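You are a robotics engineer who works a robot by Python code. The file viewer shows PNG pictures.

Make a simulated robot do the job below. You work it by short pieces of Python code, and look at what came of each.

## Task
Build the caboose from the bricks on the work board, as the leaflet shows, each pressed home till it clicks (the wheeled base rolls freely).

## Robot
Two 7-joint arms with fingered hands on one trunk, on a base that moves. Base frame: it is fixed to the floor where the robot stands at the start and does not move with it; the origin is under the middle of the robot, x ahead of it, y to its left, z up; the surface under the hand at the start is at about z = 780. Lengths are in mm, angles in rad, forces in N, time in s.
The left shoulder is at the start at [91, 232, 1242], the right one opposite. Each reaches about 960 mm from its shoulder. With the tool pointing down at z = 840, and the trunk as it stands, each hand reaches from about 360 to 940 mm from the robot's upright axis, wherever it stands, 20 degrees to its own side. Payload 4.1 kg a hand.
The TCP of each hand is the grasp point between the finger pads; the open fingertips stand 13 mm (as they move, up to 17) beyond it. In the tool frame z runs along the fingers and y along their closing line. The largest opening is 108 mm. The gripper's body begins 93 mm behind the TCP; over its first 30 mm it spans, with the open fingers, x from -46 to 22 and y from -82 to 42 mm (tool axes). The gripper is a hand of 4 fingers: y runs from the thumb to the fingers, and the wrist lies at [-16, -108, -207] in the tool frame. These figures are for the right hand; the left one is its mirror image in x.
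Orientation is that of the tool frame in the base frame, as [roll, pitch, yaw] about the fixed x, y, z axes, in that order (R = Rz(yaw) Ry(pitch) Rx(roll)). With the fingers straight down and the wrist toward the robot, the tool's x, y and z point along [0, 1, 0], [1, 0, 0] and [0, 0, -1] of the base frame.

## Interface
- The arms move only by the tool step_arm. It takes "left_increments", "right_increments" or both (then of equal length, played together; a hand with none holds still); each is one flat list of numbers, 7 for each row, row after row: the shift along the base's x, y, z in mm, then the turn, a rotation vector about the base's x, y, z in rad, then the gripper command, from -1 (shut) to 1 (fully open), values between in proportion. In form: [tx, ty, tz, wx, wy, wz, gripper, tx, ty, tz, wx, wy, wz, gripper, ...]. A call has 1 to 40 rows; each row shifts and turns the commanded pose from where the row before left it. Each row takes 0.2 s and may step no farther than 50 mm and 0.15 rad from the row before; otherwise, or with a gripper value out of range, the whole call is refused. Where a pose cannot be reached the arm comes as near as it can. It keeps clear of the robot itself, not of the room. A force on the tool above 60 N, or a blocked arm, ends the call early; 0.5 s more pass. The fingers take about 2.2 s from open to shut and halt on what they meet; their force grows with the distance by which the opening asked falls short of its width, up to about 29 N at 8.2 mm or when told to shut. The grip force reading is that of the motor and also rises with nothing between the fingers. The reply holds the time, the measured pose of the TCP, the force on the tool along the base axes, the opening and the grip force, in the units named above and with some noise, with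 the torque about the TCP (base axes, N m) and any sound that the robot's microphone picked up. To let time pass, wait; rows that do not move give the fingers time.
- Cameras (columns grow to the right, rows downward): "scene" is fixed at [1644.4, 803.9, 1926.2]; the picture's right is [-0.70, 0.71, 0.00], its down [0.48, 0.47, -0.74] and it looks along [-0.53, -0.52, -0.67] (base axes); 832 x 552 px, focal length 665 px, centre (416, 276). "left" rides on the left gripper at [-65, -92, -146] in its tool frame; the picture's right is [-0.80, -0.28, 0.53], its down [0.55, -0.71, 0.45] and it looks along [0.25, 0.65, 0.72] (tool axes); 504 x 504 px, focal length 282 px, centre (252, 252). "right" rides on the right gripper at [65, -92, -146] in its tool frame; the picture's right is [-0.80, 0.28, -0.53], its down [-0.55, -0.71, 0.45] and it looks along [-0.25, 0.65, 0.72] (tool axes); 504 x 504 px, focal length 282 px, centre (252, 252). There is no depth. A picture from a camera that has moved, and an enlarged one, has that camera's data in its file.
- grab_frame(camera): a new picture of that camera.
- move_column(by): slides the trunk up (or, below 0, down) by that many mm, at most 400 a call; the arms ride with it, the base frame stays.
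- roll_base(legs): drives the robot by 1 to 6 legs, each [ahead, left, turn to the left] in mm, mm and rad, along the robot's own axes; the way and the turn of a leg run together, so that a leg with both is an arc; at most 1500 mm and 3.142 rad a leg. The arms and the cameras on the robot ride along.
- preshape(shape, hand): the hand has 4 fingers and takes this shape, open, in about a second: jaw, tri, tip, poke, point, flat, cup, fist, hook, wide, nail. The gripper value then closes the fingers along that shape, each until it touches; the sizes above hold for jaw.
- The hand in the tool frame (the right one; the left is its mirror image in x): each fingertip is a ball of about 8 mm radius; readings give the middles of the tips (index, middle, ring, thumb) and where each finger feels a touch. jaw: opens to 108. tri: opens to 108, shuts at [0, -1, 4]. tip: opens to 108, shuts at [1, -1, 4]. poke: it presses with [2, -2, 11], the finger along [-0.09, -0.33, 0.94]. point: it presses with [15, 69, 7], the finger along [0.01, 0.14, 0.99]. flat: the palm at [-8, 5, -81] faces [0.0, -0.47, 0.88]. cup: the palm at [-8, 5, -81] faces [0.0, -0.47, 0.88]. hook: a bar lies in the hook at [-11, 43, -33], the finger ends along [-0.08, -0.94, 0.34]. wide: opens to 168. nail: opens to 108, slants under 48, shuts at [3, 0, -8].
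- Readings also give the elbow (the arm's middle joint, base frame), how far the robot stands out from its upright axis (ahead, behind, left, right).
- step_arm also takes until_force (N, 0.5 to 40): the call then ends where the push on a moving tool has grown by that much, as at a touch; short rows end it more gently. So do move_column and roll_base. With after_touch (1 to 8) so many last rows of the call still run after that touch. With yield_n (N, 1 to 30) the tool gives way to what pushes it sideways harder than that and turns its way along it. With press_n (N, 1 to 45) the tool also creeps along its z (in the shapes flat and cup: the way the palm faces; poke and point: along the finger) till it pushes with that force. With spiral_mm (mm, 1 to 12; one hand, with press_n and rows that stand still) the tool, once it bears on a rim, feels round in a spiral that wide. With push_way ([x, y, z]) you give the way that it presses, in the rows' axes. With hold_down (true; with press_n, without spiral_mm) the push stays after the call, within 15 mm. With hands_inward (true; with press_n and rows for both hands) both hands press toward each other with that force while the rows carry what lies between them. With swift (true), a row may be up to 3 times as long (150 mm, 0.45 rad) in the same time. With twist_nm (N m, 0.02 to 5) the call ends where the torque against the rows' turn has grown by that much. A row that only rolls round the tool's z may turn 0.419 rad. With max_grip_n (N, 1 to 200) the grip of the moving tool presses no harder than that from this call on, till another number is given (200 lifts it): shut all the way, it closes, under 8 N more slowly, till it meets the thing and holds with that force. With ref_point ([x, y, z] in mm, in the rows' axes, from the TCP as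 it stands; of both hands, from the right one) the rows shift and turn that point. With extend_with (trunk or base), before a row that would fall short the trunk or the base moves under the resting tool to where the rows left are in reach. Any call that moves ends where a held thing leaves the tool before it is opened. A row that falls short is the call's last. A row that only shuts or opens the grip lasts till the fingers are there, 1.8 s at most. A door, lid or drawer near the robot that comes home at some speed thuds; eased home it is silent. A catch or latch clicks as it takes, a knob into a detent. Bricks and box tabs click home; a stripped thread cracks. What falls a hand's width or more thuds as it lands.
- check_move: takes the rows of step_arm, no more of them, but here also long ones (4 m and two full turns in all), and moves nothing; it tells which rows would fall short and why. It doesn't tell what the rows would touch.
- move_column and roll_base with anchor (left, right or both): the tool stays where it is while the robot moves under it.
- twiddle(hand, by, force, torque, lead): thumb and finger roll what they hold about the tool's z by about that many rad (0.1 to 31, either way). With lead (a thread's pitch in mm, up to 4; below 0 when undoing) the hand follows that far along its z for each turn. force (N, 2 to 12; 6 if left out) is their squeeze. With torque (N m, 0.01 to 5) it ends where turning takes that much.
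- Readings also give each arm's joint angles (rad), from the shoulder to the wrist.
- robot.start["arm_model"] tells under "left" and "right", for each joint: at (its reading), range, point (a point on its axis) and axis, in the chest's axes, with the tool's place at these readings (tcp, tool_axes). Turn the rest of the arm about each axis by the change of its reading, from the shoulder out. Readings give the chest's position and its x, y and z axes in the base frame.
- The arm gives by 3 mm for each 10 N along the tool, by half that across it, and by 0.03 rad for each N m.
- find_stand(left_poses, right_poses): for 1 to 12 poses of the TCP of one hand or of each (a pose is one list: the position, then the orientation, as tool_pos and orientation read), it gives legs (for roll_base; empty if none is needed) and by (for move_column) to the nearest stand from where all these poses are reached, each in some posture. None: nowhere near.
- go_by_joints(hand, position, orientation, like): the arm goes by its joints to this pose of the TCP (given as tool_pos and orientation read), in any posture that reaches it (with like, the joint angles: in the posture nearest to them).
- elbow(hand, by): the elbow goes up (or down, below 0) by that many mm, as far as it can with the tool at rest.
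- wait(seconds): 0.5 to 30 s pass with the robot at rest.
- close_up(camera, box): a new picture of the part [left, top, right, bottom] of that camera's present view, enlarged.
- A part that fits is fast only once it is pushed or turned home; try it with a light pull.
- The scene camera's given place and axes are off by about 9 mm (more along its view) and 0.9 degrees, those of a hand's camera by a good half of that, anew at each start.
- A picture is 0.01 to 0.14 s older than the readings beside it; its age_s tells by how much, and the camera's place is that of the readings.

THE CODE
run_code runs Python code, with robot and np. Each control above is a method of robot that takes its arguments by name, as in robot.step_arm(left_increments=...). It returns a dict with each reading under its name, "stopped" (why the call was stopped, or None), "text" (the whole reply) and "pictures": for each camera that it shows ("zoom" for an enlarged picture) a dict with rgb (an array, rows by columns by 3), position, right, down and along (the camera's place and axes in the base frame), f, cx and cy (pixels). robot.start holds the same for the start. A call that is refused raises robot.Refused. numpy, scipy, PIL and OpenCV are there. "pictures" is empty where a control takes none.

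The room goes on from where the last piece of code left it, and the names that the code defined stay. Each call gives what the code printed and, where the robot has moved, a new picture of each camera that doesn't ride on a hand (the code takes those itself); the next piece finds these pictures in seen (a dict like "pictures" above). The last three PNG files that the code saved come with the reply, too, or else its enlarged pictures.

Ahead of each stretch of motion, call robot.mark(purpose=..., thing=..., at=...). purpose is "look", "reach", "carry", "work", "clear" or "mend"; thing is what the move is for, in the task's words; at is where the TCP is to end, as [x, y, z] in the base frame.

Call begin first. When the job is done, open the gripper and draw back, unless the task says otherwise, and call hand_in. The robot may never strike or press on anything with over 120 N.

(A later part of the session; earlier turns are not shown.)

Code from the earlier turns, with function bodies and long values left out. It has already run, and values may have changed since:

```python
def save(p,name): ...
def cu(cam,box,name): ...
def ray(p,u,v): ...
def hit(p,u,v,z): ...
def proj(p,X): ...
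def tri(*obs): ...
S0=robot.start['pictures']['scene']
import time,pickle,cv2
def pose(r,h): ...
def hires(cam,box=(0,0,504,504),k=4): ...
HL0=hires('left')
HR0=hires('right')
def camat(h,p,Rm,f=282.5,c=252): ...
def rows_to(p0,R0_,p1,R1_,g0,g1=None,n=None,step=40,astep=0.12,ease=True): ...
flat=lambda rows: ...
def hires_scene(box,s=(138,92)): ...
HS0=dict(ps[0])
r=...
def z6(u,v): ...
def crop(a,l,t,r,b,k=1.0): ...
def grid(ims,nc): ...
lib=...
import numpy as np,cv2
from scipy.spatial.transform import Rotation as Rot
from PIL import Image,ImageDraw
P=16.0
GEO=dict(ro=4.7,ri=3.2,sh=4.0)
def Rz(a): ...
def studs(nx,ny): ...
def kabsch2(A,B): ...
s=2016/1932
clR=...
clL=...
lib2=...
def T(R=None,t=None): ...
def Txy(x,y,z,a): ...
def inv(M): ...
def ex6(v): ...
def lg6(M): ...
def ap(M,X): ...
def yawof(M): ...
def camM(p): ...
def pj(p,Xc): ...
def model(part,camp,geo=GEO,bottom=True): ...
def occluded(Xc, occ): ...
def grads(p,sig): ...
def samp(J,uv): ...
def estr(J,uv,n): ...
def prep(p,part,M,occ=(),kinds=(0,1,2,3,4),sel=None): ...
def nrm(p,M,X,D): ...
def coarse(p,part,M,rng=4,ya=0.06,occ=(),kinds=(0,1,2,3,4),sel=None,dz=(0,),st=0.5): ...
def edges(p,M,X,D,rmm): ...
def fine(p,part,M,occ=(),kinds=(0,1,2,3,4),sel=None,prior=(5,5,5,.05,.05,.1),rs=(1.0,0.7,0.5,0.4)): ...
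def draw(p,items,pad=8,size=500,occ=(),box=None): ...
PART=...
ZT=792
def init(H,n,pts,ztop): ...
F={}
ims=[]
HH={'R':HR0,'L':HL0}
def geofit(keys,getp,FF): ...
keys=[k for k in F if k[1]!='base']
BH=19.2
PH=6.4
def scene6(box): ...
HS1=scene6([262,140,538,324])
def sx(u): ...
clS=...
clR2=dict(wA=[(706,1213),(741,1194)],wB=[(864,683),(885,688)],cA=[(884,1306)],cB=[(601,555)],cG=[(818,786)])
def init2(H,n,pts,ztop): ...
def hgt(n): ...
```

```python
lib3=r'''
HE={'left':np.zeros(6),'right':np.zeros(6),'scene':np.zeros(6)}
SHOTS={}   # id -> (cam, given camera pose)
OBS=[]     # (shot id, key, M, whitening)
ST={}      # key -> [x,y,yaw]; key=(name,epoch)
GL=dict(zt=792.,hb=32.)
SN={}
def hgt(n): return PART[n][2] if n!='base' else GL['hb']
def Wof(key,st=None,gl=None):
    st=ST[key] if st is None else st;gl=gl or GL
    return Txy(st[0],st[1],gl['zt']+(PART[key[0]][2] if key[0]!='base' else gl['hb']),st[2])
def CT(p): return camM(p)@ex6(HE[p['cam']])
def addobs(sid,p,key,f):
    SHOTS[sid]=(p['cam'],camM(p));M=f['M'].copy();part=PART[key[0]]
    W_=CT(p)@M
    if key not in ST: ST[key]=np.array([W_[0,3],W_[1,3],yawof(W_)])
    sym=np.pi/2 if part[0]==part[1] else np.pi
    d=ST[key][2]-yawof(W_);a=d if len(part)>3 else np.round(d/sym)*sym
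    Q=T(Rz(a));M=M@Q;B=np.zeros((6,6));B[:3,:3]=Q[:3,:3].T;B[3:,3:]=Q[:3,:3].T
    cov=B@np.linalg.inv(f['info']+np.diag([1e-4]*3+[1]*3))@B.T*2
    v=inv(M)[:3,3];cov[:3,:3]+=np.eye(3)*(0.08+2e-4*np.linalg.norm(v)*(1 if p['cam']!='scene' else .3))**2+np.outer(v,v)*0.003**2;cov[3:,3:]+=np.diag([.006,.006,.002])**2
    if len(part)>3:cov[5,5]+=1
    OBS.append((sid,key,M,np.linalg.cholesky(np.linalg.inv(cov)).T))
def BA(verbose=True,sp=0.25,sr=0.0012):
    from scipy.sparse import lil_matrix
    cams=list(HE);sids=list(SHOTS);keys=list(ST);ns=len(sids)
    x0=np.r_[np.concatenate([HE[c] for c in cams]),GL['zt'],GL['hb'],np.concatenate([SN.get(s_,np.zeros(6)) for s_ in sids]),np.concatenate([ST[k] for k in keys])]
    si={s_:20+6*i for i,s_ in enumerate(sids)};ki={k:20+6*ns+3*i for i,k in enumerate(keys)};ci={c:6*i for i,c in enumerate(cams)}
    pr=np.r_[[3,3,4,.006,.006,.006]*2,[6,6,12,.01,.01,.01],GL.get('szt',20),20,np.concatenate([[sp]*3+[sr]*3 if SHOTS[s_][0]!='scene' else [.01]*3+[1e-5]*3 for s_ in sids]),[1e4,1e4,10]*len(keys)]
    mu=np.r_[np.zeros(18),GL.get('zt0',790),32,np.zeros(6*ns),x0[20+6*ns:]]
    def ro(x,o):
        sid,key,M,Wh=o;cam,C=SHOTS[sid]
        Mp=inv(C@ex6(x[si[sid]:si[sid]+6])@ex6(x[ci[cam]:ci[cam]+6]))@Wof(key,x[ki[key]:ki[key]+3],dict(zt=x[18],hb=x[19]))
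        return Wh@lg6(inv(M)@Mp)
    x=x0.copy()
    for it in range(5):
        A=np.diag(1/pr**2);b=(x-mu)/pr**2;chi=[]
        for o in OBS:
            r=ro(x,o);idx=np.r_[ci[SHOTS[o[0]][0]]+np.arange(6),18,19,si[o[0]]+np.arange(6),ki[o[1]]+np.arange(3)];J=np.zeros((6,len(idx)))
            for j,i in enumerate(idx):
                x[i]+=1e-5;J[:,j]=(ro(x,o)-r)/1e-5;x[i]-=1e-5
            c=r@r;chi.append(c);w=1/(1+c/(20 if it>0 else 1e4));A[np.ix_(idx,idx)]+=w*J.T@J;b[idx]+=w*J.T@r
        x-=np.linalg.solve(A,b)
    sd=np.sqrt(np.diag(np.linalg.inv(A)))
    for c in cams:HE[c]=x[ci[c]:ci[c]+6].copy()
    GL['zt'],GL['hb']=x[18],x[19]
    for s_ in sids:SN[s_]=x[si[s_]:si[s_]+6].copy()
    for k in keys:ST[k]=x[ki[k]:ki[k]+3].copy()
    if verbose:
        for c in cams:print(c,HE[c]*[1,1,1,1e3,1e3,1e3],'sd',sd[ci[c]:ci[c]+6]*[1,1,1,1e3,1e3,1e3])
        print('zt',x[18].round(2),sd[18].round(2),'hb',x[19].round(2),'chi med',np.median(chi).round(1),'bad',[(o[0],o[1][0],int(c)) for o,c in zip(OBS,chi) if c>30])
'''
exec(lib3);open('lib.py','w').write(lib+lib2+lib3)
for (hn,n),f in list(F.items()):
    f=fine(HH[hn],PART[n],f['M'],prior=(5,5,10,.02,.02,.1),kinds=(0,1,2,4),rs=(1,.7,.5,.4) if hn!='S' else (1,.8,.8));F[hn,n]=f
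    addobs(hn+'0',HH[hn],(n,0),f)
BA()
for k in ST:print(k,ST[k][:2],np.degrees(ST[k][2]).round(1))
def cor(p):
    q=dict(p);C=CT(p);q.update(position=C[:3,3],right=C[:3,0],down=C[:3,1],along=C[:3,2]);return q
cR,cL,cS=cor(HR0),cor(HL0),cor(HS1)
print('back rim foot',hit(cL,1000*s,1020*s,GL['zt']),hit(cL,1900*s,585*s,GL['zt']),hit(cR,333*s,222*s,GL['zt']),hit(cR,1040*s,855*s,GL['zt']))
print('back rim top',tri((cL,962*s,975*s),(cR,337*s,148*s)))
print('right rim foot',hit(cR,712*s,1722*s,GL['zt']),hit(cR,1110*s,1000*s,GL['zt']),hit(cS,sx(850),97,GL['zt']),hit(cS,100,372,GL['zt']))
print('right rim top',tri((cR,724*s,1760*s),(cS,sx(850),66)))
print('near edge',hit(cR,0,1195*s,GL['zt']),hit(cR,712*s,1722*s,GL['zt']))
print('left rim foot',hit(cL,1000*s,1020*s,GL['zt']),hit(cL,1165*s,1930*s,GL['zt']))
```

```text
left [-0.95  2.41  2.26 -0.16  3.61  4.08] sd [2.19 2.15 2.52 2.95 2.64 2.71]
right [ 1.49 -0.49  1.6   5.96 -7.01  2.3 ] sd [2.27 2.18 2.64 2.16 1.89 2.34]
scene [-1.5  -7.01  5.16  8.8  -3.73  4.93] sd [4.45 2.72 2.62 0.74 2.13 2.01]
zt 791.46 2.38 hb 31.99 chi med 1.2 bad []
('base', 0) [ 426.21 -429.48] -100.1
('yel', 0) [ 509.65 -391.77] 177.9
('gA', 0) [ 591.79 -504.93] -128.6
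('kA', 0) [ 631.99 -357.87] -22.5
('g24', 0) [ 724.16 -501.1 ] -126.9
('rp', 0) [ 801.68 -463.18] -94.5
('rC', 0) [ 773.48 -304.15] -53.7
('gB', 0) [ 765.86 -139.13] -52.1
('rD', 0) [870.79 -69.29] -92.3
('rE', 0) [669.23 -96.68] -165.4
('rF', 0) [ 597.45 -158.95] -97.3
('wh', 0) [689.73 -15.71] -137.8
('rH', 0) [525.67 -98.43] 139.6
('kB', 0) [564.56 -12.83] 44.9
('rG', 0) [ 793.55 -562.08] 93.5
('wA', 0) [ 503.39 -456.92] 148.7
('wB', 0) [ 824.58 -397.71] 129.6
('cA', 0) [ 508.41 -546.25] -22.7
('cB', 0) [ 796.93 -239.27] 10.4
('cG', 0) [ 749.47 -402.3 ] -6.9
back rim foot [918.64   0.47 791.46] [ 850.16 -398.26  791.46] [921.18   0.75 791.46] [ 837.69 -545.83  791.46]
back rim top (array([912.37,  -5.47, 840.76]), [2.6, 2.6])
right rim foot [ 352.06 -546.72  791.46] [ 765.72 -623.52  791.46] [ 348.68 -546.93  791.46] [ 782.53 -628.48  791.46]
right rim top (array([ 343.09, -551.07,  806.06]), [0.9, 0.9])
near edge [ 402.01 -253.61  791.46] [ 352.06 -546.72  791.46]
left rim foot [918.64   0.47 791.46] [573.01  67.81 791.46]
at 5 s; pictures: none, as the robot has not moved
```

```python
R0d=np.array([[0,1,0],[1,0,0],[0,0,-1.]])
def Rdown(psi): return Rz(np.radians(psi))@R0d
state=r
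def chk(h,poses,g=1):
    p,Rm=pose(state,h);rows=[]
    for q,Rq in poses:
        rows+=rows_to(p,Rm,q,Rq,g,n=1);p,Rm=np.array(q,float),Rq
    t=robot.check_move(**{h+'_increments':flat(rows)})['text']
    return ' | '.join(l for l in t.split('\n') if 'fingertips at' not in l)
car=[426,-429,880]
for n,psis in dict(gA=(-38.6,51.4),g24=(53.1,),gB=(-52.1,37.9),wh=(42.2,),rE=(14.6,),rF=(82.7,-97.3),rH=(-40.4,),rC=(-53.7,),rD=(87.7,-92.3),rG=(93.5,-86.5),wA=(-31.3,58.7),wB=(-50.4,39.6),kB=(44.9,-45.1),rp=(85.5,-94.5)).items():
    for ps_ in psis:
        x,y,_=ST[n,0]
        print(n,ps_,chk('right',[(car,Rdown(-10)),([x,y,880],Rdown(ps_)),([x,y,806],Rdown(ps_)),([x,y,880],Rdown(ps_)),(car,Rdown(-10))])[:330])
for ps_ in (79.9,-100.1):print('car',ps_,chk('right',[(car,Rdown(-10)),(car,Rdown(ps_)),([426,-429,940],Rdown(ps_))])[:400])
for ps_ in (-10,-55,-100):print('left car',ps_,chk('left',[([560,0,1000],Rdown(-10)),([436,-370,950],Rdown(ps_)),([436,-370,850],Rdown(ps_))])[:400])
```

```text
gA -38.6 every row is in reach
gA 51.4 every row is in reach
g24 53.1 every row is in reach
gB -52.1 every row is in reach
gB 37.9 every row is in reach
wh 42.2 every row is in reach
rE 14.6 every row is in reach
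rF 82.7 every row is in reach
rF -97.3 right hand would fall short: row 2, 3, 4 (row 2: joint 6, 7 at its end (1 is at the shoulder); short by 28.0 mm and 0.14 rad; another posture of the arm reaches the last pose; with extend_with the robot looks for a place from which the rows are in reach)
rH -40.4 every row is in reach
rC -53.7 every row is in reach
rD 87.7 right hand would fall short: row 2, 3, 4, 5 (row 2: the arm is stretched; short by 67.0 mm and 0.192 rad; another posture of the arm reaches the last pose; with extend_with the robot looks for a place from which the rows are in reach)
rD -92.3 right hand would fall short: row 2, 3, 4, 5 (row 2: the arm is stretched; short by 82.0 mm and 0.209 rad; another posture of the arm reaches the last pose; with extend_with the robot looks for a place from which the rows are in reach)
rG 93.5 right hand would fall short: row 2, 3, 4, 5 (row 2: the arm is stretched; short by 94.0 mm and 0.436 rad; another posture of the arm reaches the last pose; with extend_with the robot looks for a place from which the rows are in reach)
rG -86.5 right hand would fall short: row 3, 4 (row 3: the arm is stretched; short by 50.0 mm and 0.0 rad; another posture of the arm reaches the last pose; with extend_with the robot looks for a place from which the rows are in reach)
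wA -31.3 every row is in reach
wA 58.7 every row is in reach
wB -50.4 every row is in reach
wB 39.6 right hand would fall short: row 3 (row 3: the arm is stretched; short by 17.0 mm and 0.0 rad; another posture of the arm reaches the last pose; with extend_with the robot looks for a place from which the rows are in reach)
kB 44.9 every row is in reach
kB -45.1 every row is in reach
rp 85.5 right hand would fall short: row 2, 3, 4, 5 (row 2: the arm is stretched; short by 57.0 mm and 0.244 rad; another posture of the arm reaches the last pose; with extend_with the robot looks for a place from which the rows are in reach)
rp -94.5 right hand would fall short: row 3, 4 (row 3: the arm is stretched; short by 49.0 mm and 0.0 rad; another posture of the arm reaches the last pose; with extend_with the robot looks for a place from which the rows are in reach)
car 79.9 every row is in reach
car -100.1 every row is in reach
left car -10 left hand would fall short: row 1, 2, 3 (row 1: joint 1, 2 at its end (1 is at the shoulder); short by 228.0 mm and 0.401 rad; the last pose is in reach with the trunk moved by -50.0 mm; with extend_with the robot looks for a place from which the rows are in reach)
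left car -55 left hand would fall short: row 1, 2, 3 (row 1: joint 1, 2 at its end (1 is at the shoulder); short by 228.0 mm and 0.401 rad; another posture of the arm reaches the last pose; with extend_with the robot looks for a place from which the rows are in reach)
left car -100 left hand would fall short: row 1, 2, 3 (row 1: joint 1, 2 at its end (1 is at the shoulder); short by 228.0 mm and 0.401 rad; another posture of the arm reaches the last pose; with extend_with the robot looks for a place from which the rows are in reach)
at 5 s; pictures: scene
```

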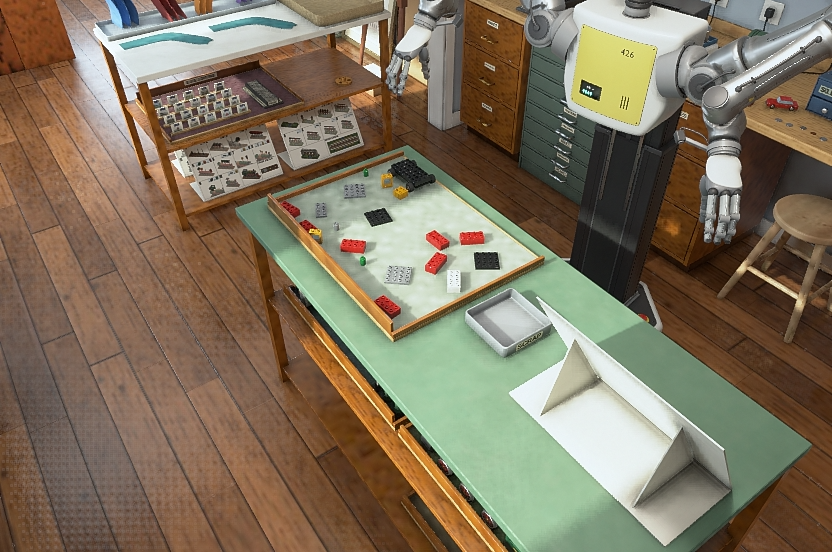

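```python
print('table near edge',hit(cR,0,1535*s,780),hit(cR,560*s,1930*s,780))
S0c=dict(S0);S0c['cam']='scene';S0c=cor(S0c)
print([hit(S0c,u,v,780) for u,v in((810,443),(407,146),(600,290),(236,209))])
print('base',[hit(S0c,u,v,z) for u,v,z in((662,325,150),(645,283,150),(662,325,250),(645,283,250))])
a=cu('scene',[560,230,740,350],'a.png')
b=cu('left',[230,250,504,504],'b.png')
pp=[list(map(float,[*ST[n,0][:2],808]))+list(map(float,Rot.from_matrix(Rdown(ps_)).as_euler('xyz'))) for n,ps_ in(('rG',93.5),('rp',85.5),('wB',39.6))]+[[426.,-429.,z]+list(map(float,Rot.from_matrix(Rdown(-10)).as_euler('xyz'))) for z in (835.,960.)]
print(robot.find_stand(right_poses=pp)['text'])
```

```text
table near edge [ 324.37 -318.73  780.  ] [ 287.53 -527.61  780.  ]
[array([531.03, 810.03, 780.  ]), array([ 280.7 , -595.77,  780.  ]), array([437.26, 255.42, 780.  ]), array([ 882.1, -703.6,  780. ])]
base [array([-219.07,  228.26,  150.  ]), array([-381.59,   63.19,  150.  ]), array([-114.54,  260.24,  250.  ]), array([-267.92,  104.45,  250.  ])]
legs: [[0.0, -450.0, 0.0], [0.0, 0.0, 0.524]]
by: -300.0
at 5 s; pictures: scene, a.png, b.png
```

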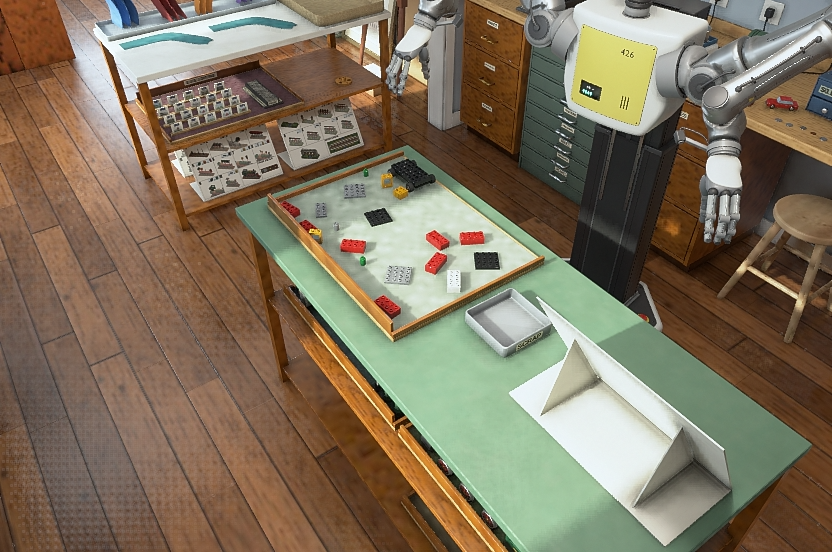

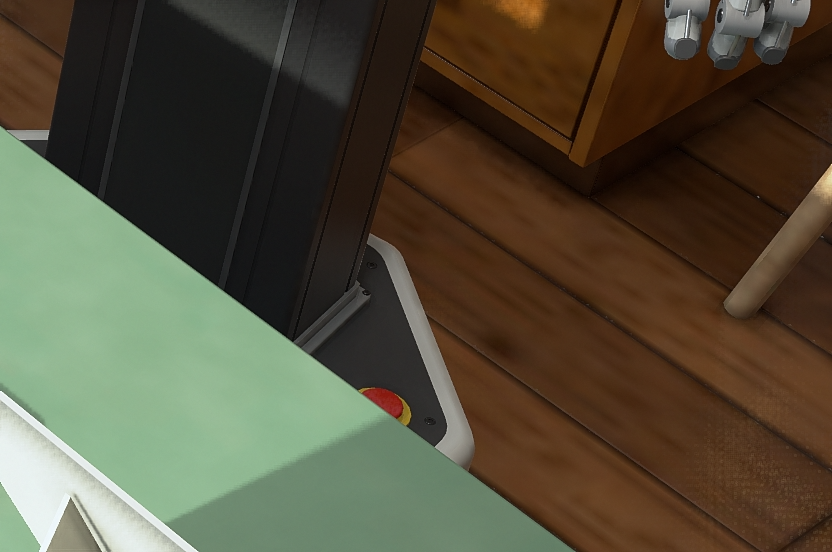

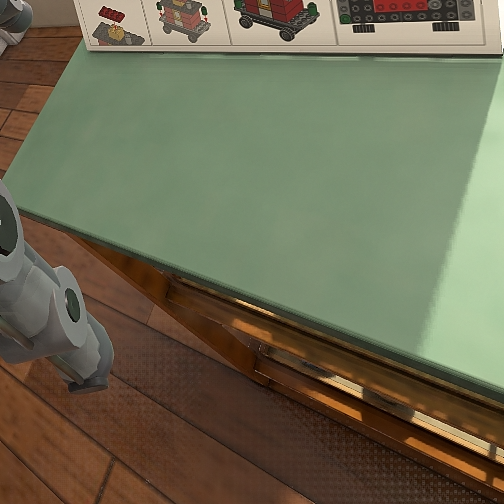

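```python
import re
AM=robot.start['arm_model']
def fk(h,q):
    m=AM[h];M=np.eye(4);ax=[];pt=[]
    for i in range(7):
        a=np.array(m['axis'][i]);a=a/np.linalg.norm(a);p_=np.array(m['point'][i]);ax.append(M[:3,:3]@a);pt.append(ap(M,p_))
        Rj=Rot.from_rotvec(a*(q[i]-m['at'][i])).as_matrix();M=M@T(Rj,p_-Rj@p_)
    return M@T(np.array(m['tool_axes']).T,m['tcp']),np.array(ax),np.array(pt)
print(fk('left',state['left_joint angles'])[0][:3,3]+state['chest position'])
def Rg(psi,tilt=0,h='right'):
    # tilt>0: wrist leans to the index side
    return Rdown(psi)@Rot.from_rotvec([0,-np.radians(tilt)*(1 if h=='right' else -1),0]).as_matrix()
print(Rg(90,20))
def emu(h,stand,poses):
    x,y,th,dz=stand;Q=inv(Txy(x,y,dz,np.radians(th)))
    t=chk(h,[(ap(Q,q),Q[:3,:3]@Rq) for q,Rq in poses])
    if 'every row' in t:return 'ok'
    m=re.search(r'short: row ([\d, ]+) \(row \d+: ([^;]*);.*?short by ([\d.]+) mm',t)
    return (m.group(1).replace(' ','')+':'+m.group(2)[:14]+':'+m.group(3)) if m else t[:80]
def tour(n,ps_,tilt,carp,h='right',z=806):
    x,y,_=ST[n,0];c=[carp[0],carp[1],930]
    return [(c,Rg(-10)),([x,y,900],Rg(ps_,tilt,h)),([x,y,z],Rg(ps_,tilt,h)),([x,y,900],Rg(ps_,tilt,h)),([carp[0],carp[1],970],Rg(-10,tilt,h)),([carp[0],carp[1],835],Rg(-10,tilt,h))]
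ea=np.array([0.985,-0.17]);eb=np.array([0.17,0.985])
t0=time.time()
for b in (-150,-250,-350):
  for th in (-10,10,25):
    for dz in (-80,-180):
        xy=ea*40+eb*b;st=(xy[0],xy[1],th,dz)
        print(b,th,dz,[emu('right',st,tour(n,ps_,tl,(426,-429))) for n,ps_,tl in(('rG',93.5,15),('rp',85.5,0),('rD',87.7,15),('wB',39.6,0))])
print(time.time()-t0)
```

```text
[ 418.43  443.59 1071.91]
[[-0.94  0.    0.34]
 [ 0.    1.   -0.  ]
 [-0.34  0.   -0.94]]
-150 -10 -80 ['1,2,3,4,5,6:joint 2, 4 at :187.0', '1,2,3,4,5,6:joint 2, 4 at :187.0', '1,2,3,4,5,6:joint 2, 4 at :187.0', '1,2,3,4,5,6:joint 2, 4 at :187.0']
-150 -10 -180 ['1,2,3,4,5,6:joint 2, 4 at :225.0', '1,2,3,4,5,6:joint 2, 4 at :225.0', '1,2,3,4,5,6:joint 2, 4 at :225.0', '1,2,3,4,5,6:joint 2, 4 at :225.0']
-150 10 -80 ['1,2,3,4,5,6:joint 2, 4 at :111.0', '1,2,3,4,5,6:joint 2, 4 at :111.0', '1,2,3,4,5,6:joint 2, 4 at :111.0', '1,2,3,4,5,6:joint 2, 4 at :111.0']
-150 10 -180 ['1,2,3,4,5,6:joint 2, 4 at :109.0', '1,2,3,4,5,6:joint 2, 4 at :109.0', '1,2,3,4,5,6:joint 2, 4 at :109.0', '1,2,3,4,5,6:joint 2, 4 at :109.0']
-150 25 -80 ['1,2,5,6:joint 2, 4 at :156.0', '1,2,5,6:joint 2, 4 at :156.0', '1,2,3,4,5,6:joint 2, 4 at :156.0', '1,2,3,4,5,6:joint 2, 4 at :156.0']
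-150 25 -180 ['1,2,5,6:joint 2, 4 at :147.0', '1,2,3,4,5,6:joint 2, 4 at :147.0', '1,2,3,4,5,6:joint 2, 4 at :147.0', '1,2,5,6:joint 2, 4 at :147.0']
-250 -10 -80 ['1,2,3,4,5,6:joint 2, 4 at :303.0', '1,2,3,4,5,6:joint 2, 4 at :303.0', '1,2,3,4,5,6:joint 2, 4 at :303.0', '1,2,3,4,5,6:joint 2, 4 at :303.0']
-250 -10 -180 ['1,2,3,4,5,6:joint 2, 4 at :331.0', '1,2,3,4,5,6:joint 2, 4 at :331.0', '1,2,3,4,5,6:joint 2, 4 at :331.0', '1,2,3,4,5,6:joint 2, 4 at :331.0']
-250 10 -80 ['1,2,3,4,5,6:joint 2, 4 at :182.0', '1,2,3,4,5,6:joint 2, 4 at :182.0', '1,2,3,4,5,6:joint 2, 4 at :182.0', '1,2,3,4,5,6:joint 2, 4 at :182.0']
-250 10 -180 ['1,2,3,4,5,6:joint 2, 4 at :185.0', '1,2,3,4,5,6:joint 2, 4 at :185.0', '1,2,3,4,5,6:joint 2, 4 at :185.0', '1,2,3,4,5,6:joint 2, 4 at :185.0']
-250 25 -80 ['1,2,5,6:joint 2, 4 at :146.0', '1,2,3,4,5,6:joint 2, 4 at :146.0', '1,2,3,4,5,6:joint 2, 4 at :146.0', '1,2,3,4,5,6:joint 2, 4 at :146.0']
-250 25 -180 ['1,2,3,5,6:joint 2, 4 at :135.0', '1,2,3,4,5,6:joint 2, 4 at :135.0', '1,2,3,4,5,6:joint 2, 4 at :135.0', '1,2,3,5,6:joint 2, 4 at :135.0']
-350 -10 -80 ['1,2,3,4,5,6:joint 2, 4 at :410.0', '1,2,3,4,5,6:joint 2, 4 at :410.0', '1,2,3,4,5,6:joint 2, 4 at :410.0', '1,2,3,4,5,6:joint 2, 4 at :410.0']
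-350 -10 -180 ['1,2,3,4,5,6:joint 2, 4 at :431.0', '1,2,3,4,5,6:joint 2, 4 at :431.0', '1,2,3,4,5,6:joint 2, 4 at :431.0', '1,2,3,4,5,6:joint 2, 4 at :431.0']
-350 10 -80 ['1,2,3,4,5,6:joint 2, 4 at :270.0', '1,2,3,4,5,6:joint 2, 4 at :270.0', '1,2,3,4,5,6:joint 2, 4 at :270.0', '1,2,3,4,5,6:joint 2, 4 at :270.0']
-350 10 -180 ['1,2,3,4,5,6:joint 2, 4 at :279.0', '1,2,3,4,5,6:joint 2, 4 at :279.0', '1,2,3,4,5,6:joint 2, 4 at :279.0', '1,2,3,4,5,6:joint 2, 4 at :279.0']
-350 25 -80 ['1,2,3,4,5,6:joint 2, 4 at :189.0', '1,2,3,4,5,6:joint 2, 4 at :189.0', '1,2,3,4,5,6:joint 2, 4 at :189.0', '1,2,3,4,5,6:joint 2, 4 at :189.0']
-350 25 -180 ['1,2,3,5,6:joint 2, 4 at :180.0', '1,2,3,4,5,6:joint 2, 4 at :180.0', '1,2,3,4,5,6:joint 2, 4 at :180.0', '1,2,3,4,5,6:joint 2, 4 at :180.0']
55.48569464683533
at 5 s; pictures: scene
```

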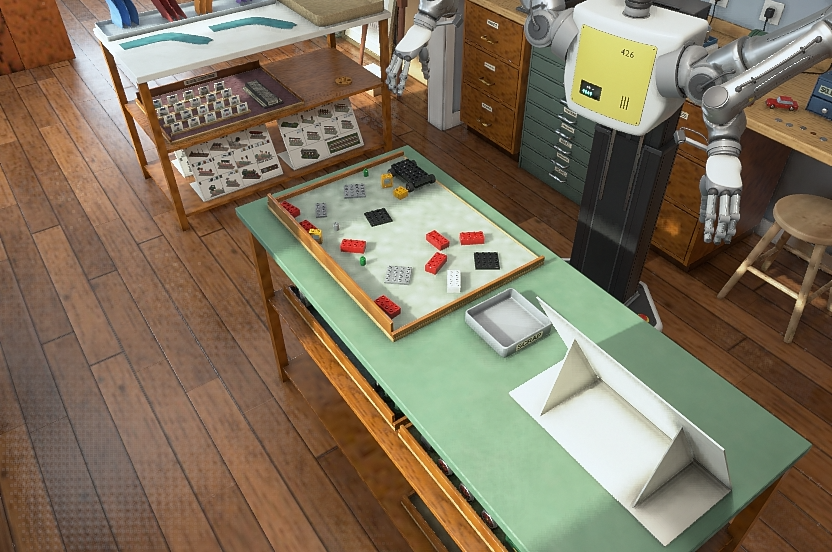

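```python
def rodr(a,t):
    K=np.array([[0,-a[2],a[1]],[a[2],0,-a[0]],[-a[1],a[0],0]]);return np.eye(3)+np.sin(t)*K+(1-np.cos(t))*K@K
AMn={h:dict(ax=np.array([np.array(a)/np.linalg.norm(a) for a in AM[h]['axis']]),pt=np.array(AM[h]['point']),at=np.array(AM[h]['at']),rg=np.array(AM[h]['range']),R=np.array(AM[h]['tool_axes']).T,p=np.array(AM[h]['tcp'])) for h in AM}
def fkj(h,q):
    m=AMn[h];R_=np.eye(3);t=np.zeros(3);ax=np.zeros((7,3));pt=np.zeros((7,3))
    for i in range(7):
        ax[i]=R_@m['ax'][i];pt[i]=R_@m['pt'][i]+t;R_=R_@rodr(m['ax'][i],q[i]-m['at'][i]);t=pt[i]-R_@m['pt'][i]
    p=R_@m['p']+t;J=np.vstack([np.cross(ax,p-pt).T/300,ax.T]);return p,R_@m['R'],J,pt
def rlog(R_):
    v=np.array([R_[2,1]-R_[1,2],R_[0,2]-R_[2,0],R_[1,0]-R_[0,1]])/2;s_=np.linalg.norm(v);return v*(np.arctan2(s_,(np.trace(R_)-1)/2)/s_ if s_>1e-9 else 1)
def ik(h,p,Rm,q,n=40,k0=0.15):
    rg=AMn[h]['rg'];q=np.array(q,float)
    for it in range(n):
        pc,Rc,J,pt=fkj(h,q);e=np.r_[(p-pc)/300,rlog(Rm@Rc.T)]
        free=np.ones(7)
        g=(np.exp(-(q-rg[:,0])/0.25)-np.exp(-(rg[:,1]-q)/0.25))*k0*(it<n-5)
        for _ in range(2):
            Jf=J*free;Ji=Jf.T@np.linalg.inv(Jf@Jf.T+2e-3*np.eye(6));dq=Ji@e+(np.eye(7)-Ji@Jf)@(g*free)
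            bad=((q<=rg[:,0]+1e-6)&(dq<0))|((q>=rg[:,1]-1e-6)&(dq>0))
            if not bad.any():break
            free[bad]=0
        dq*=min(1,0.3/(abs(dq).max()+1e-9));q=np.clip(q+dq,rg[:,0],rg[:,1])
    pc,Rc,J,pt=fkj(h,q);err=np.linalg.norm(p-pc)+300*np.linalg.norm(rlog(Rm@Rc.T))
    return q,err,np.minimum(q-rg[:,0],rg[:,1]-q).min(),pt
CH0=np.array([4.3,-2,1216.7])
rs_=np.random.RandomState(1)
def sols(h,p,Rm,n=14):
    out=[];rg=AMn[h]['rg']
    for i in range(n):
        q,e,m,pt=ik(h,p-CH0,Rm,rg[:,0]+(rg[:,1]-rg[:,0])*(0.15+0.7*rs_.rand(7)),n=60)
        if e<2 and not any(abs(q-o[0]).max()<0.5 for o in out):out.append((q,m,pt[3]+CH0))
    return out
for p_ in ([426,-429,835],[426,-429,970],[426,-230,835],[426,-230,970],[500,-100,835],[500,-100,970],[500,100,900]):
    print(p_)
    for q,m,el in sols('right',np.array(p_,float),Rg(-10)):print('   ',q,round(m,2),el.round(0))
```

```text
[426, -429, 835]
    [-0.3   1.19 -0.3   2.35  0.33 -1.08  1.1 ] 0.16 [  21. -591. 1071.]
    [ 1.45 -0.1   2.57  2.37  2.86  1.58  1.01] 0.0 [ 445. -125. 1132.]
    [ 0.44  1.69 -1.39  2.32 -0.02 -0.79  1.87] 0.19 [ 128. -619. 1245.]
    [-0.15  0.3   0.22  2.36  0.29 -1.6   0.17] 0.16 [  42. -359.  854.]
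    [-0.25  1.28 -0.03  2.15 -2.41  1.01 -2.33] 0.36 [  42. -606. 1106.]
[426, -429, 970]
    [-0.69  1.76  0.19  2.51  0.57 -0.91  1.45] 0.0 [  56. -616. 1290.]
    [-0.2   2.12 -0.54  2.49  0.25 -0.63  1.92] 0.03 [ 107. -576. 1399.]
    [ 1.36  1.96 -1.67  2.3  -2.16  0.76 -1.99] 0.21 [  89. -602. 1345.]
    [ 1.84  0.1   2.16  2.3  -0.94 -1.48 -1.95] 0.22 [ 463. -158. 1310.]
    [-0.44  1.68  0.3   2.23 -2.06  0.96 -2.19] 0.28 [  61. -620. 1265.]
[426, -230, 835]
    [ 0.1   0.76 -0.81  2.48 -0.02 -1.69  1.21] 0.03 [ 132. -487.  930.]
    [ 1.21  1.14 -2.16  2.51  0.05 -1.42  2.28] 0.0 [ 342. -524. 1202.]
    [-0.08  0.3  -0.48  2.44 -0.18 -1.72  0.66] 0.08 [  66. -341.  847.]
    [ 0.59  1.12 -0.95  2.41 -2.69  1.54 -1.66] 0.1 [ 254. -554. 1086.]
[426, -230, 970]
[500, -100, 835]
    [ 0.14 -0.01 -0.59  2.11 -0.39 -1.75  0.66] 0.26 [ 149. -216.  842.]
    [ 0.09 -0.08 -0.17  2.25  2.86  1.73 -2.91] 0.0 [ 138. -202.  841.]
[500, -100, 970]
    [ 1.83  0.85 -2.09  2.5   0.73 -1.33  2.42] 0.01 [ 423. -379. 1367.]
    [ 0.37 -0.38 -0.33  2.21 -0.65 -2.01  0.19] 0.0 [211. -80. 895.]
    [ 1.6   0.87 -1.54  2.2  -2.17  1.49 -1.22] 0.31 [ 430. -403. 1304.]
[500, 100, 900]
    [ 1.53  0.31 -1.73  2.07  0.83 -1.63  2.36] 0.37 [ 475. -213. 1211.]
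    [ 0.44 -0.27 -0.85  1.79 -0.47 -1.95  0.95] 0.06 [ 231. -101.  894.]
    [ 1.68  0.27 -1.65  1.74 -2.13  1.47 -1.04] 0.54 [ 471. -178. 1267.]
at 5 s; pictures: none, as the robot has not moved
```

```python
def follow(h,q,poses,stand=(0,0,0),step=40):
    # poses: (p,R,dz); returns worst error, least margin, q
    worst=0;mm=9;out=[]
    pc,Rc,_,_=fkj(h,q)
    for p_,Rq,dz in poses:
        Q=inv(Txy(stand[0],stand[1],dz,np.radians(stand[2])));p1=ap(Q,p_)-CH0;R1=Q[:3,:3]@Rq
        rv=Rot.from_matrix(R1@Rc.T).as_rotvec();n=int(max(np.linalg.norm(p1-pc)/step,np.linalg.norm(rv)/0.15))+1
        w=0
        for i in range(1,n+1):
            q,e,m,pt=ik(h,pc+(p1-pc)*i/n,Rot.from_rotvec(rv*i/n).as_matrix()@Rc,q,n=12);w=max(w,e)
        out.append((round(w),round(m,2)));pc,Rc=p1,R1
    return out,q
qcar=np.array([0.44,1.69,-1.39,2.32,-0.02,-0.79,1.87])
for st in ((0,0,0),(30,-60,0),(30,-60,10),(0,-150,15),(-10,-250,25)):
    print('stand',st,'car',[follow('right',qcar,[(np.array([426,-429,z]),Rg(-10),dz)],st)[0] for z,dz in((835,0),(900,0),(970,0),(970,100))])
    for n,ps_,tl in(('rG',93.5,15),('rG',93.5,30),('rG',-86.5,0),('rp',85.5,0),('rp',85.5,20),('rp',-94.5,0),('rD',87.7,15),('rD',87.7,30),('wB',39.6,0),('wB',-50,0)):
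        x,y,_=ST[n,0]
        print('   ',n,ps_,tl,[follow('right',qcar,[(np.array([x,y,880]),Rg(ps_,tl),dz),(np.array([x,y,806]),Rg(ps_,tl),dz)],st)[0][-1] for dz in(0,-100,-200)])
```

```text
stand (0, 0, 0) car [[(0, np.float64(0.19))], [(0, np.float64(0.07))], [(0, np.float64(0.0))], [(0, np.float64(0.12))]]
    rG 93.5 15 [(140, np.float64(0.0)), (117, np.float64(0.0)), (87, np.float64(0.27))]
    rG 93.5 30 [(86, np.float64(0.0)), (68, np.float64(0.0)), (56, np.float64(0.0))]
    rG -86.5 0 [(25, np.float64(0.21)), (0, np.float64(0.46)), (0, np.float64(0.53))]
    rp 85.5 0 [(121, np.float64(0.0)), (87, np.float64(0.11)), (78, np.float64(0.16))]
    rp 85.5 20 [(47, np.float64(0.0)), (20, np.float64(0.0)), (0, np.float64(0.36))]
    rp -94.5 0 [(21, np.float64(0.22)), (0, np.float64(0.51)), (0, np.float64(0.41))]
    rD 87.7 15 [(57, np.float64(0.07)), (24, np.float64(0.24)), (14, np.float64(0.2))]
    rD 87.7 30 [(6, np.float64(0.0)), (0, np.float64(0.31)), (0, np.float64(0.96))]
    wB 39.6 0 [(12, np.float64(0.46)), (0, np.float64(0.69)), (0, np.float64(0.83))]
    wB -50 0 [(0, np.float64(0.87)), (0, np.float64(0.76)), (0, np.float64(0.65))]
stand (30, -60, 0) car [[(0, np.float64(0.04))], [(17, np.float64(0.0))], [(71, np.float64(0.0))], [(0, np.float64(0.0))]]
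    rG 93.5 15 [(67, np.float64(0.0)), (41, np.float64(0.0)), (22, np.float64(0.13))]
    rG 93.5 30 [(21, np.float64(0.0)), (0, np.float64(0.36)), (0, np.float64(0.62))]
    rG -86.5 0 [(0, np.float64(0.63)), (0, np.float64(0.5)), (0, np.float64(0.43))]
    rp 85.5 0 [(58, np.float64(0.0)), (28, np.float64(0.18)), (17, np.float64(0.2))]
    rp 85.5 20 [(0, np.float64(0.48)), (0, np.float64(0.57)), (0, np.float64(0.69))]
    rp -94.5 0 [(0, np.float64(0.5)), (0, np.float64(0.41)), (0, np.float64(0.37))]
    rD 87.7 15 [(28, np.float64(0.23)), (0, np.float64(0.37)), (0, np.float64(0.66))]
    rD 87.7 30 [(0, np.float64(0.21)), (0, np.float64(0.89)), (0, np.float64(0.98))]
    wB 39.6 0 [(0, np.float64(0.92)), (0, np.float64(1.02)), (0, np.float64(1.05))]
    wB -50 0 [(0, np.float64(0.76)), (0, np.float64(0.64)), (0, np.float64(0.57))]
stand (30, -60, 10) car [[(0, np.float64(0.04))], [(2, np.float64(0.0))], [(22, np.float64(0.0))], [(6, np.float64(0.0))]]
    rG 93.5 15 [(44, np.float64(0.0)), (11, np.float64(0.0)), (0, np.float64(0.43))]
    rG 93.5 30 [(3, np.float64(0.11)), (0, np.float64(0.59)), (0, np.float64(0.41))]
    rG -86.5 0 [(0, np.float64(0.61)), (0, np.float64(0.5)), (0, np.float64(0.4))]
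    rp 85.5 0 [(32, np.float64(0.0)), (0, np.float64(0.47)), (0, np.float64(0.46))]
    rp 85.5 20 [(0, np.float64(0.7)), (0, np.float64(0.63)), (0, np.float64(0.6))]
    rp -94.5 0 [(0, np.float64(0.46)), (0, np.float64(0.39)), (0, np.float64(0.34))]
    rD 87.7 15 [(0, np.float64(0.74)), (0, np.float64(0.91)), (0, np.float64(0.95))]
    rD 87.7 30 [(0, np.float64(0.42)), (0, np.float64(0.69)), (0, np.float64(0.97))]
    wB 39.6 0 [(0, np.float64(0.87)), (0, np.float64(0.99)), (0, np.float64(1.03))]
    wB -50 0 [(0, np.float64(0.74)), (0, np.float64(0.62)), (0, np.float64(0.53))]
stand (0, -150, 15) car [[(11, np.float64(0.0))], [(69, np.float64(0.0))], [(576, np.float64(0.0))], [(43, np.float64(0.0))]]
    rG 93.5 15 [(3, np.float64(0.1)), (0, np.float64(0.56)), (0, np.float64(0.58))]
    rG 93.5 30 [(0, np.float64(0.61)), (0, np.float64(0.9)), (0, np.float64(0.42))]
    rG -86.5 0 [(0, np.float64(0.54)), (0, np.float64(0.44)), (0, np.float64(0.36))]
    rp 85.5 0 [(8, np.float64(0.0)), (0, np.float64(0.64)), (0, np.float64(0.6))]
    rp 85.5 20 [(0, np.float64(0.61)), (0, np.float64(0.58)), (0, np.float64(0.66))]
    rp -94.5 0 [(0, np.float64(0.43)), (0, np.float64(0.38)), (0, np.float64(0.34))]
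    rD 87.7 15 [(12, np.float64(0.45)), (0, np.float64(0.72)), (0, np.float64(0.85))]
    rD 87.7 30 [(0, np.float64(0.25)), (0, np.float64(0.81)), (0, np.float64(1.02))]
    wB 39.6 0 [(0, np.float64(0.96)), (0, np.float64(1.08)), (0, np.float64(1.02))]
    wB -50 0 [(0, np.float64(0.67)), (0, np.float64(0.56)), (0, np.float64(0.48))]
stand (-10, -250, 25) car [[(53, np.float64(0.0))], [(118, np.float64(0.0))], [(180, np.float64(0.0))], [(89, np.float64(0.0))]]
    rG 93.5 15 [(0, np.float64(0.79)), (0, np.float64(0.36)), (0, np.float64(0.5))]
    rG 93.5 30 [(0, np.float64(0.96)), (0, np.float64(1.04)), (0, np.float64(0.44))]
    rG -86.5 0 [(0, np.float64(0.47)), (0, np.float64(0.39)), (0, np.float64(0.31))]
    rp 85.5 0 [(0, np.float64(0.58)), (0, np.float64(0.57)), (0, np.float64(0.61))]
    rp 85.5 20 [(0, np.float64(0.65)), (0, np.float64(0.61)), (0, np.float64(0.74))]
    rp -94.5 0 [(0, np.float64(0.38)), (0, np.float64(0.35)), (0, np.float64(0.32))]
    rD 87.7 15 [(11, np.float64(0.44)), (0, np.float64(0.73)), (0, np.float64(0.86))]
    rD 87.7 30 [(0, np.float64(0.27)), (0, np.float64(0.84)), (0, np.float64(1.04))]
    wB 39.6 0 [(0, np.float64(0.89)), (0, np.float64(0.92)), (0, np.float64(0.86))]
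    wB -50 0 [(0, np.float64(0.59)), (0, np.float64(0.49)), (0, np.float64(0.42))]
at 5 s; pictures: none, as the robot has not moved
```

```python
from scipy.spatial.transform import Slerp
LOG=[]
GCMD={'left':1.0,'right':1.0}
def gv(w): return float(np.clip(w/54-1,-1,1))
def Tt(h,r=None):
    p_,R_=pose(r or state,h);return T(R_,p_)
def brief(r,h):
    extra=[l for l in r['text'].split('\n') if not re.match(r'(left|right)_|time|trunk|robot x|stands|chest|\w+ joints allow',l)]
    print(f"t={r['time']} {h} pos",np.array(r[h+'_tool_pos']),'ori',r[h+'_orientation'],'F',r[h+'_wrist_force'],'Tq',r[h+'_ft_torque'],'w',r[h+'_grip_width'],'gf',r[h+'_grip_force'],'| stop:',r['stopped'],extra)
def pathrows(M0,wps,g0,g1,step=42,astep=0.13,rad=35,gspan=(0,1),rspan=(0,1),nmin=1):
    # wps: list of positions, the last one a 4x4 pose
    M1=wps[-1];pts=[M0[:3,3]]+[np.array(w,float) for w in wps[:-1]]+[M1[:3,3]];C=[pts[0]]
    for i in range(1,len(pts)-1):
        a,b,c=pts[i-1:i+2];la,lc=np.linalg.norm(a-b),np.linalg.norm(c-b)
        A=b+(a-b)/la*min(rad,la*(0.9 if i==1 else .5));B=b+(c-b)/lc*min(rad,lc*(0.9 if i==len(pts)-2 else .5))
        C+=[(1-t)**2*A+2*t*(1-t)*b+t*t*B for t in np.linspace(0,1,12)]
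    C=np.array(C+[pts[-1]]);S=np.r_[0,np.cumsum(np.linalg.norm(np.diff(C,axis=0),axis=1))+1e-9*np.arange(1,len(C))];rv=Rot.from_matrix(M1[:3,:3]@M0[:3,:3].T).as_rotvec()
    for n in range(nmin,41):
        w=np.ones(n)
        if n>=4:w[0]=w[-1]=0.35;w[1]=w[-2]=0.75
        elif n==3:w[0]=w[-1]=0.6
        u=np.r_[0,np.cumsum(w)]/w.sum();Pp=np.stack([np.interp(u*S[-1],S,C[:,k]) for k in range(3)],1)
        ur=np.clip((u-rspan[0])/(rspan[1]-rspan[0]),0,1);ug=np.clip((u-gspan[0])/(gspan[1]-gspan[0]),0,1)
        if np.linalg.norm(np.diff(Pp,axis=0),axis=1).max()<=step and np.diff(ur).max()*np.linalg.norm(rv)<=astep:break
    return [list(Pp[i+1]-Pp[i])+list(rv*(ur[i+1]-ur[i]))+[g0+(g1-g0)*ug[i+1]] for i in range(n)]
def do(h,rows,quiet=False,**kw):
    global state
    r=robot.step_arm(**{h+'_increments':flat(rows)},**kw);state=r;GCMD[h]=rows[-1][6];LOG.append((h,rows,kw,r['text']))
    if not quiet:brief(r,h)
    return r
def go(h,wps,g=None,purpose=None,thing=None,check=True,kw={},**pk):
    rows=pathrows(Tt(h),wps,GCMD[h],GCMD[h] if g is None else g,**pk)
    if check:
        t=robot.check_move(**{h+'_increments':flat(rows)})['text']
        if 'every row is in reach' not in t: raise RuntimeError(t)
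    if purpose:robot.mark(purpose=purpose,thing=thing,at=[float(v) for v in wps[-1][:3,3]])
    r=do(h,rows,**kw);e=lg6(Tt(h)@T(wps[-1][:3,:3].T))
    print('   err',Tt(h)[:3,3]-wps[-1][:3,3],e[3:]*1e3,'rows',len(rows));return r
def shot(cam,Ws,k=4,m=12):
    # mosaic round the world points Ws
    g=robot.grab_frame(camera=cam)['pictures'][cam];g['cam']=cam;C=CT(g);Xc=ap(inv(C),np.vstack(Ws));uv=pj(g,Xc[Xc[:,2]>20])
    l,t=np.clip(uv.min(0)-m,0,503);r_,b=np.clip(uv.max(0)+m,1,504);s_=504//k
    nx=min(k,int(np.ceil((r_-l)/s_)));ny=min(k,int(np.ceil((b-t)/s_)))
    l=int(np.clip((l+r_)/2-nx*s_/2,0,504-nx*s_));t=int(np.clip((t+b)/2-ny*s_/2,0,504-ny*s_))
    q=hires(cam,(l,t,l+nx*s_,t+ny*s_),k);q['full']=g;q['tool']=Tt(cam);q['k']=k;q['org']=(l,t);return q
def corners(part,W_): return ap(W_,[[a*part[0]*8,b*part[1]*8,c] for a in(-1,1) for b in(-1,1) for c in(5,-part[2])])
x,y,_=ST['gA',0]
robot.mark(purpose='reach',thing='grey 4x4 plate',at=[float(x),float(y),850.])
state=robot.preshape(shape='tri',hand='right');print(state['right_fingertips'],state['right_grip_width'])
go('right',[T(Rg(-38.6),[x,y,862])],g=gv(84),purpose='reach',thing='grey 4x4 plate')
print(state['right_fingertips'],state['right_joint angles'])
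H1=shot('right',[corners(PART[n],Wof((n,0))) for n in('gA','kA','g24','cG')])
save(H1['full'],'a.png')
```

```text
[[10.3, 60.6, 3.3], [-10.4, 63.1, 3.8], [-26.5, -8.0, -58.1], [-7.6, -61.9, 1.4]] 105.4
Traceback (most recent call last):
  File "code20", line 51, in <module>
    go('right',[T(Rg(-38.6),[x,y,862])],g=gv(84),purpose='reach',thing='grey 4x4 plate')
    ~~^^^^^^^^^^^^^^^^^^^^^^^^^^^^^^^^^^^^^^^^^^^^^^^^^^^^^^^^^^^^^^^^^^^^^^^^^^^^^^^^^^
  File "code20", line 36, in go
    if 'every row is in reach' not in t: raise RuntimeError(t)
                                         ^^^^^^^^^^^^^^^^^^^^^
RuntimeError: right hand would fall short: row 9, 10 (row 9: joint 1, 2 at its end (1 is at the shoulder); short by 21.0 mm and 0.035 rad; another posture of the arm reaches the last pose; with extend_with the robot looks for a place from which the rows are in reach)
right fingertips at the last pose, as now bent (base frame): [[644.0, -535.0, 860.0], [632.0, -552.0, 860.0], [567.0, -521.0, 922.0], [538.0, -473.0, 862.0]]
at 6 s; pictures: scene
```

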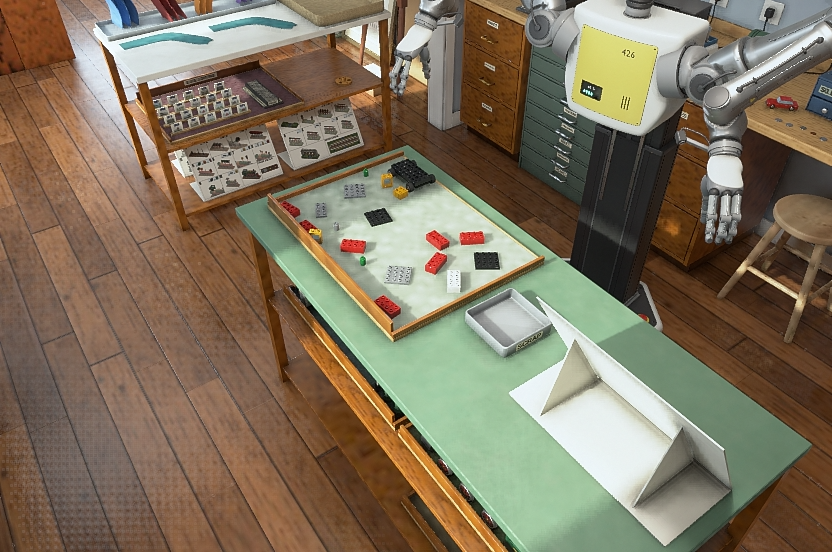

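```python
def tchk(h,legs):
    M=Tt(h);rows=[]
    for wps in legs:
        rows+=pathrows(M,wps,1,1);M=wps[-1]
    if len(rows)>40:
        rr=np.array(rows);k=int(np.ceil(len(rows)/40));rows=[]
        for i in range(0,len(rr),k):
            Q=Rot.identity()
            for w in rr[i:i+k]:Q=Rot.from_rotvec(w[3:6])*Q
            rows.append(list(rr[i:i+k,:3].sum(0))+list(Q.as_rotvec())+[1])
    t=robot.check_move(**{h+'_increments':flat(rows)})['text']
    return len(rows),' | '.join(l for l in t.split('\n') if 'fingertips at' not in l)[:260]
carh=T(Rg(-10),[419,-470,850])
for ps_ in(-38.6,51.4):
    print(ps_,tchk('right',[[T(Rg(ps_),[x,y,862])],[T(Rg(ps_),[x,y,806])],[[x,y,880],[419,-470,880],carh]]))
    print(ps_,tchk('right',[[[470,-465,930],T(Rg(ps_),[x,y,862])],[T(Rg(ps_),[x,y,806])],[[x,y,880],[419,-470,880],carh]]))
    q0=np.array(state['right_joint angles']);o,q1=follow('right',q0,[(np.array([x,y,862]),Rg(ps_),0)]);q1=ik('right',np.array([x,y,862])-CH0,Rg(ps_),q1,n=200)[0];print(o,q1,fkj('right',q1)[3][3]+CH0)
    print([(fkj('right',q0+(q1-q0)*u)[0]+CH0).round(0).tolist() for u in np.linspace(0,1,6)])
```

```text
-38.6 (20, 'right hand would fall short: row 9, 10, 11, 12 (row 9: joint 1, 2 at its end (1 is at the shoulder); short by 22.0 mm and 0.052 rad; another posture of the arm reaches the last pose; with extend_with the robot looks for a place from which the rows are in reach')
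-38.6 (20, 'every row is in reach')
[(47, np.float64(0.0))] [-1.15  2.57  0.19  1.89  0.42 -0.48  2.6 ] [ 290.55 -490.7  1386.97]
[[404.0, -443.0, 1098.0], [440.0, -477.0, 1078.0], [480.0, -497.0, 1048.0], [518.0, -505.0, 1006.0], [550.0, -507.0, 954.0], [572.0, -508.0, 895.0]]
51.4 (23, 'right hand would fall short: row 8, 9, 10, 11, 12 (row 8: joint 1, 2 at its end (1 is at the shoulder); short by 16.0 mm and 0.052 rad; another posture of the arm reaches the last pose; with extend_with the robot looks for a place from which the rows are in re')
51.4 (23, 'right hand would fall short: row 8, 9, 10, 11, 12, 21, 22 (row 8: joint 1, 2 at its end (1 is at the shoulder); short by 19.0 mm and 0.052 rad; another posture of the arm reaches the last pose; with extend_with the robot looks for a place from which the rows a')
[(88, np.float64(0.0))] [-1.15  2.57  0.07  1.72  1.02  0.54  0.57] [ 288.11 -493.48 1386.13]
[[404.0, -443.0, 1098.0], [429.0, -472.0, 1075.0], [460.0, -488.0, 1046.0], [495.0, -494.0, 1007.0], [529.0, -493.0, 959.0], [557.0, -491.0, 908.0]]
at 6 s; pictures: scene
```

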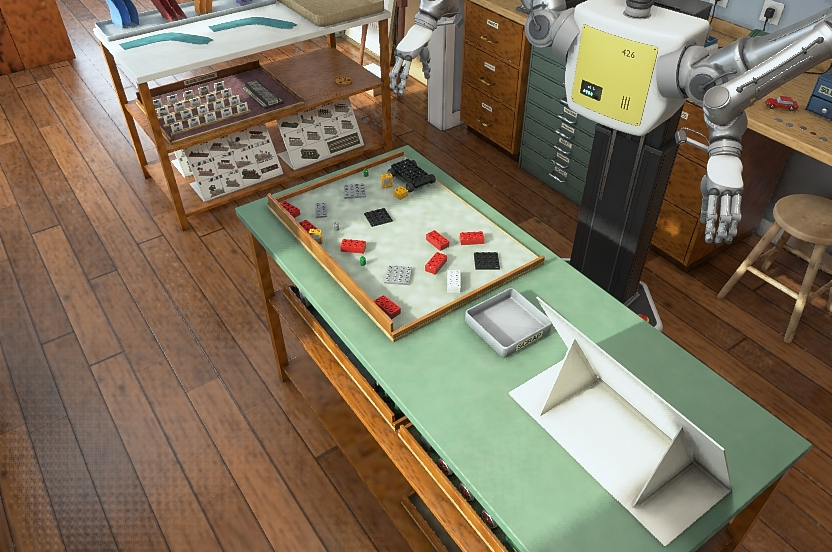

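```python
o,q1=follow('right',qcar,[(np.array([x,y,865]),Rg(-38.6),0)]);q1=ik('right',np.array([x,y,865])-CH0,Rg(-38.6),q1,n=100)[0];print(o,q1,fkj('right',q1)[3][3]+CH0)
Pth=np.array([fkj('right',q0+(q1-q0)*u)[0]+CH0 for u in np.linspace(0,1,11)]);print(Pth.round(0).tolist())
def eul(R_): return [float(v) for v in Rot.from_matrix(R_).as_euler('xyz')]
if Pth[:,2].min()>858:
    robot.mark(purpose='reach',thing='grey 4x4 plate',at=[float(x),float(y),865.])
    state=robot.go_by_joints(hand='right',position=[float(x),float(y),865.],orientation=eul(Rg(-38.6)),like=[float(v) for v in q1]);brief(state,'right')
    print(state['right_fingertips'],state['right_joint angles'],state['right_elbow'],state['chest position'])
    H1=shot('right',[corners(PART[n],Wof((n,0))) for n in('gA','kA','g24','cG')])
    save(H1['full'],'a.png')
```

```text
[(0, np.float64(0.56))] [ 0.73  1.45 -1.25  1.96  0.58 -1.08  1.77] [ 216.47 -597.56 1198.26]
[[404.0, -443.0, 1098.0], [428.0, -471.0, 1090.0], [451.0, -497.0, 1077.0], [472.0, -519.0, 1059.0], [491.0, -536.0, 1037.0], [510.0, -547.0, 1011.0], [528.0, -552.0, 982.0], [545.0, -550.0, 952.0], [562.0, -541.0, 922.0], [578.0, -526.0, 892.0], [592.0, -505.0, 865.0]]
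t=9.0 right pos [ 592.4 -503.9  864.6] ori [-3.141, -0.001, 0.897] F [-0.4, -0.2, -0.1] Tq [0.02, 0.01, -0.02] w 105.4 gf 0.0 | stop: None []
[[10.3, 60.6, 3.3], [-10.4, 63.1, 3.8], [-26.9, -6.8, -60.2], [-7.6, -61.9, 1.4]] [0.709, 1.449, -1.208, 1.969, 0.586, -1.1, 1.758] [213.0, -600.0, 1196.6] [2.4, -2.5, 1216.0]
at 9 s; pictures: scene, a.png
```

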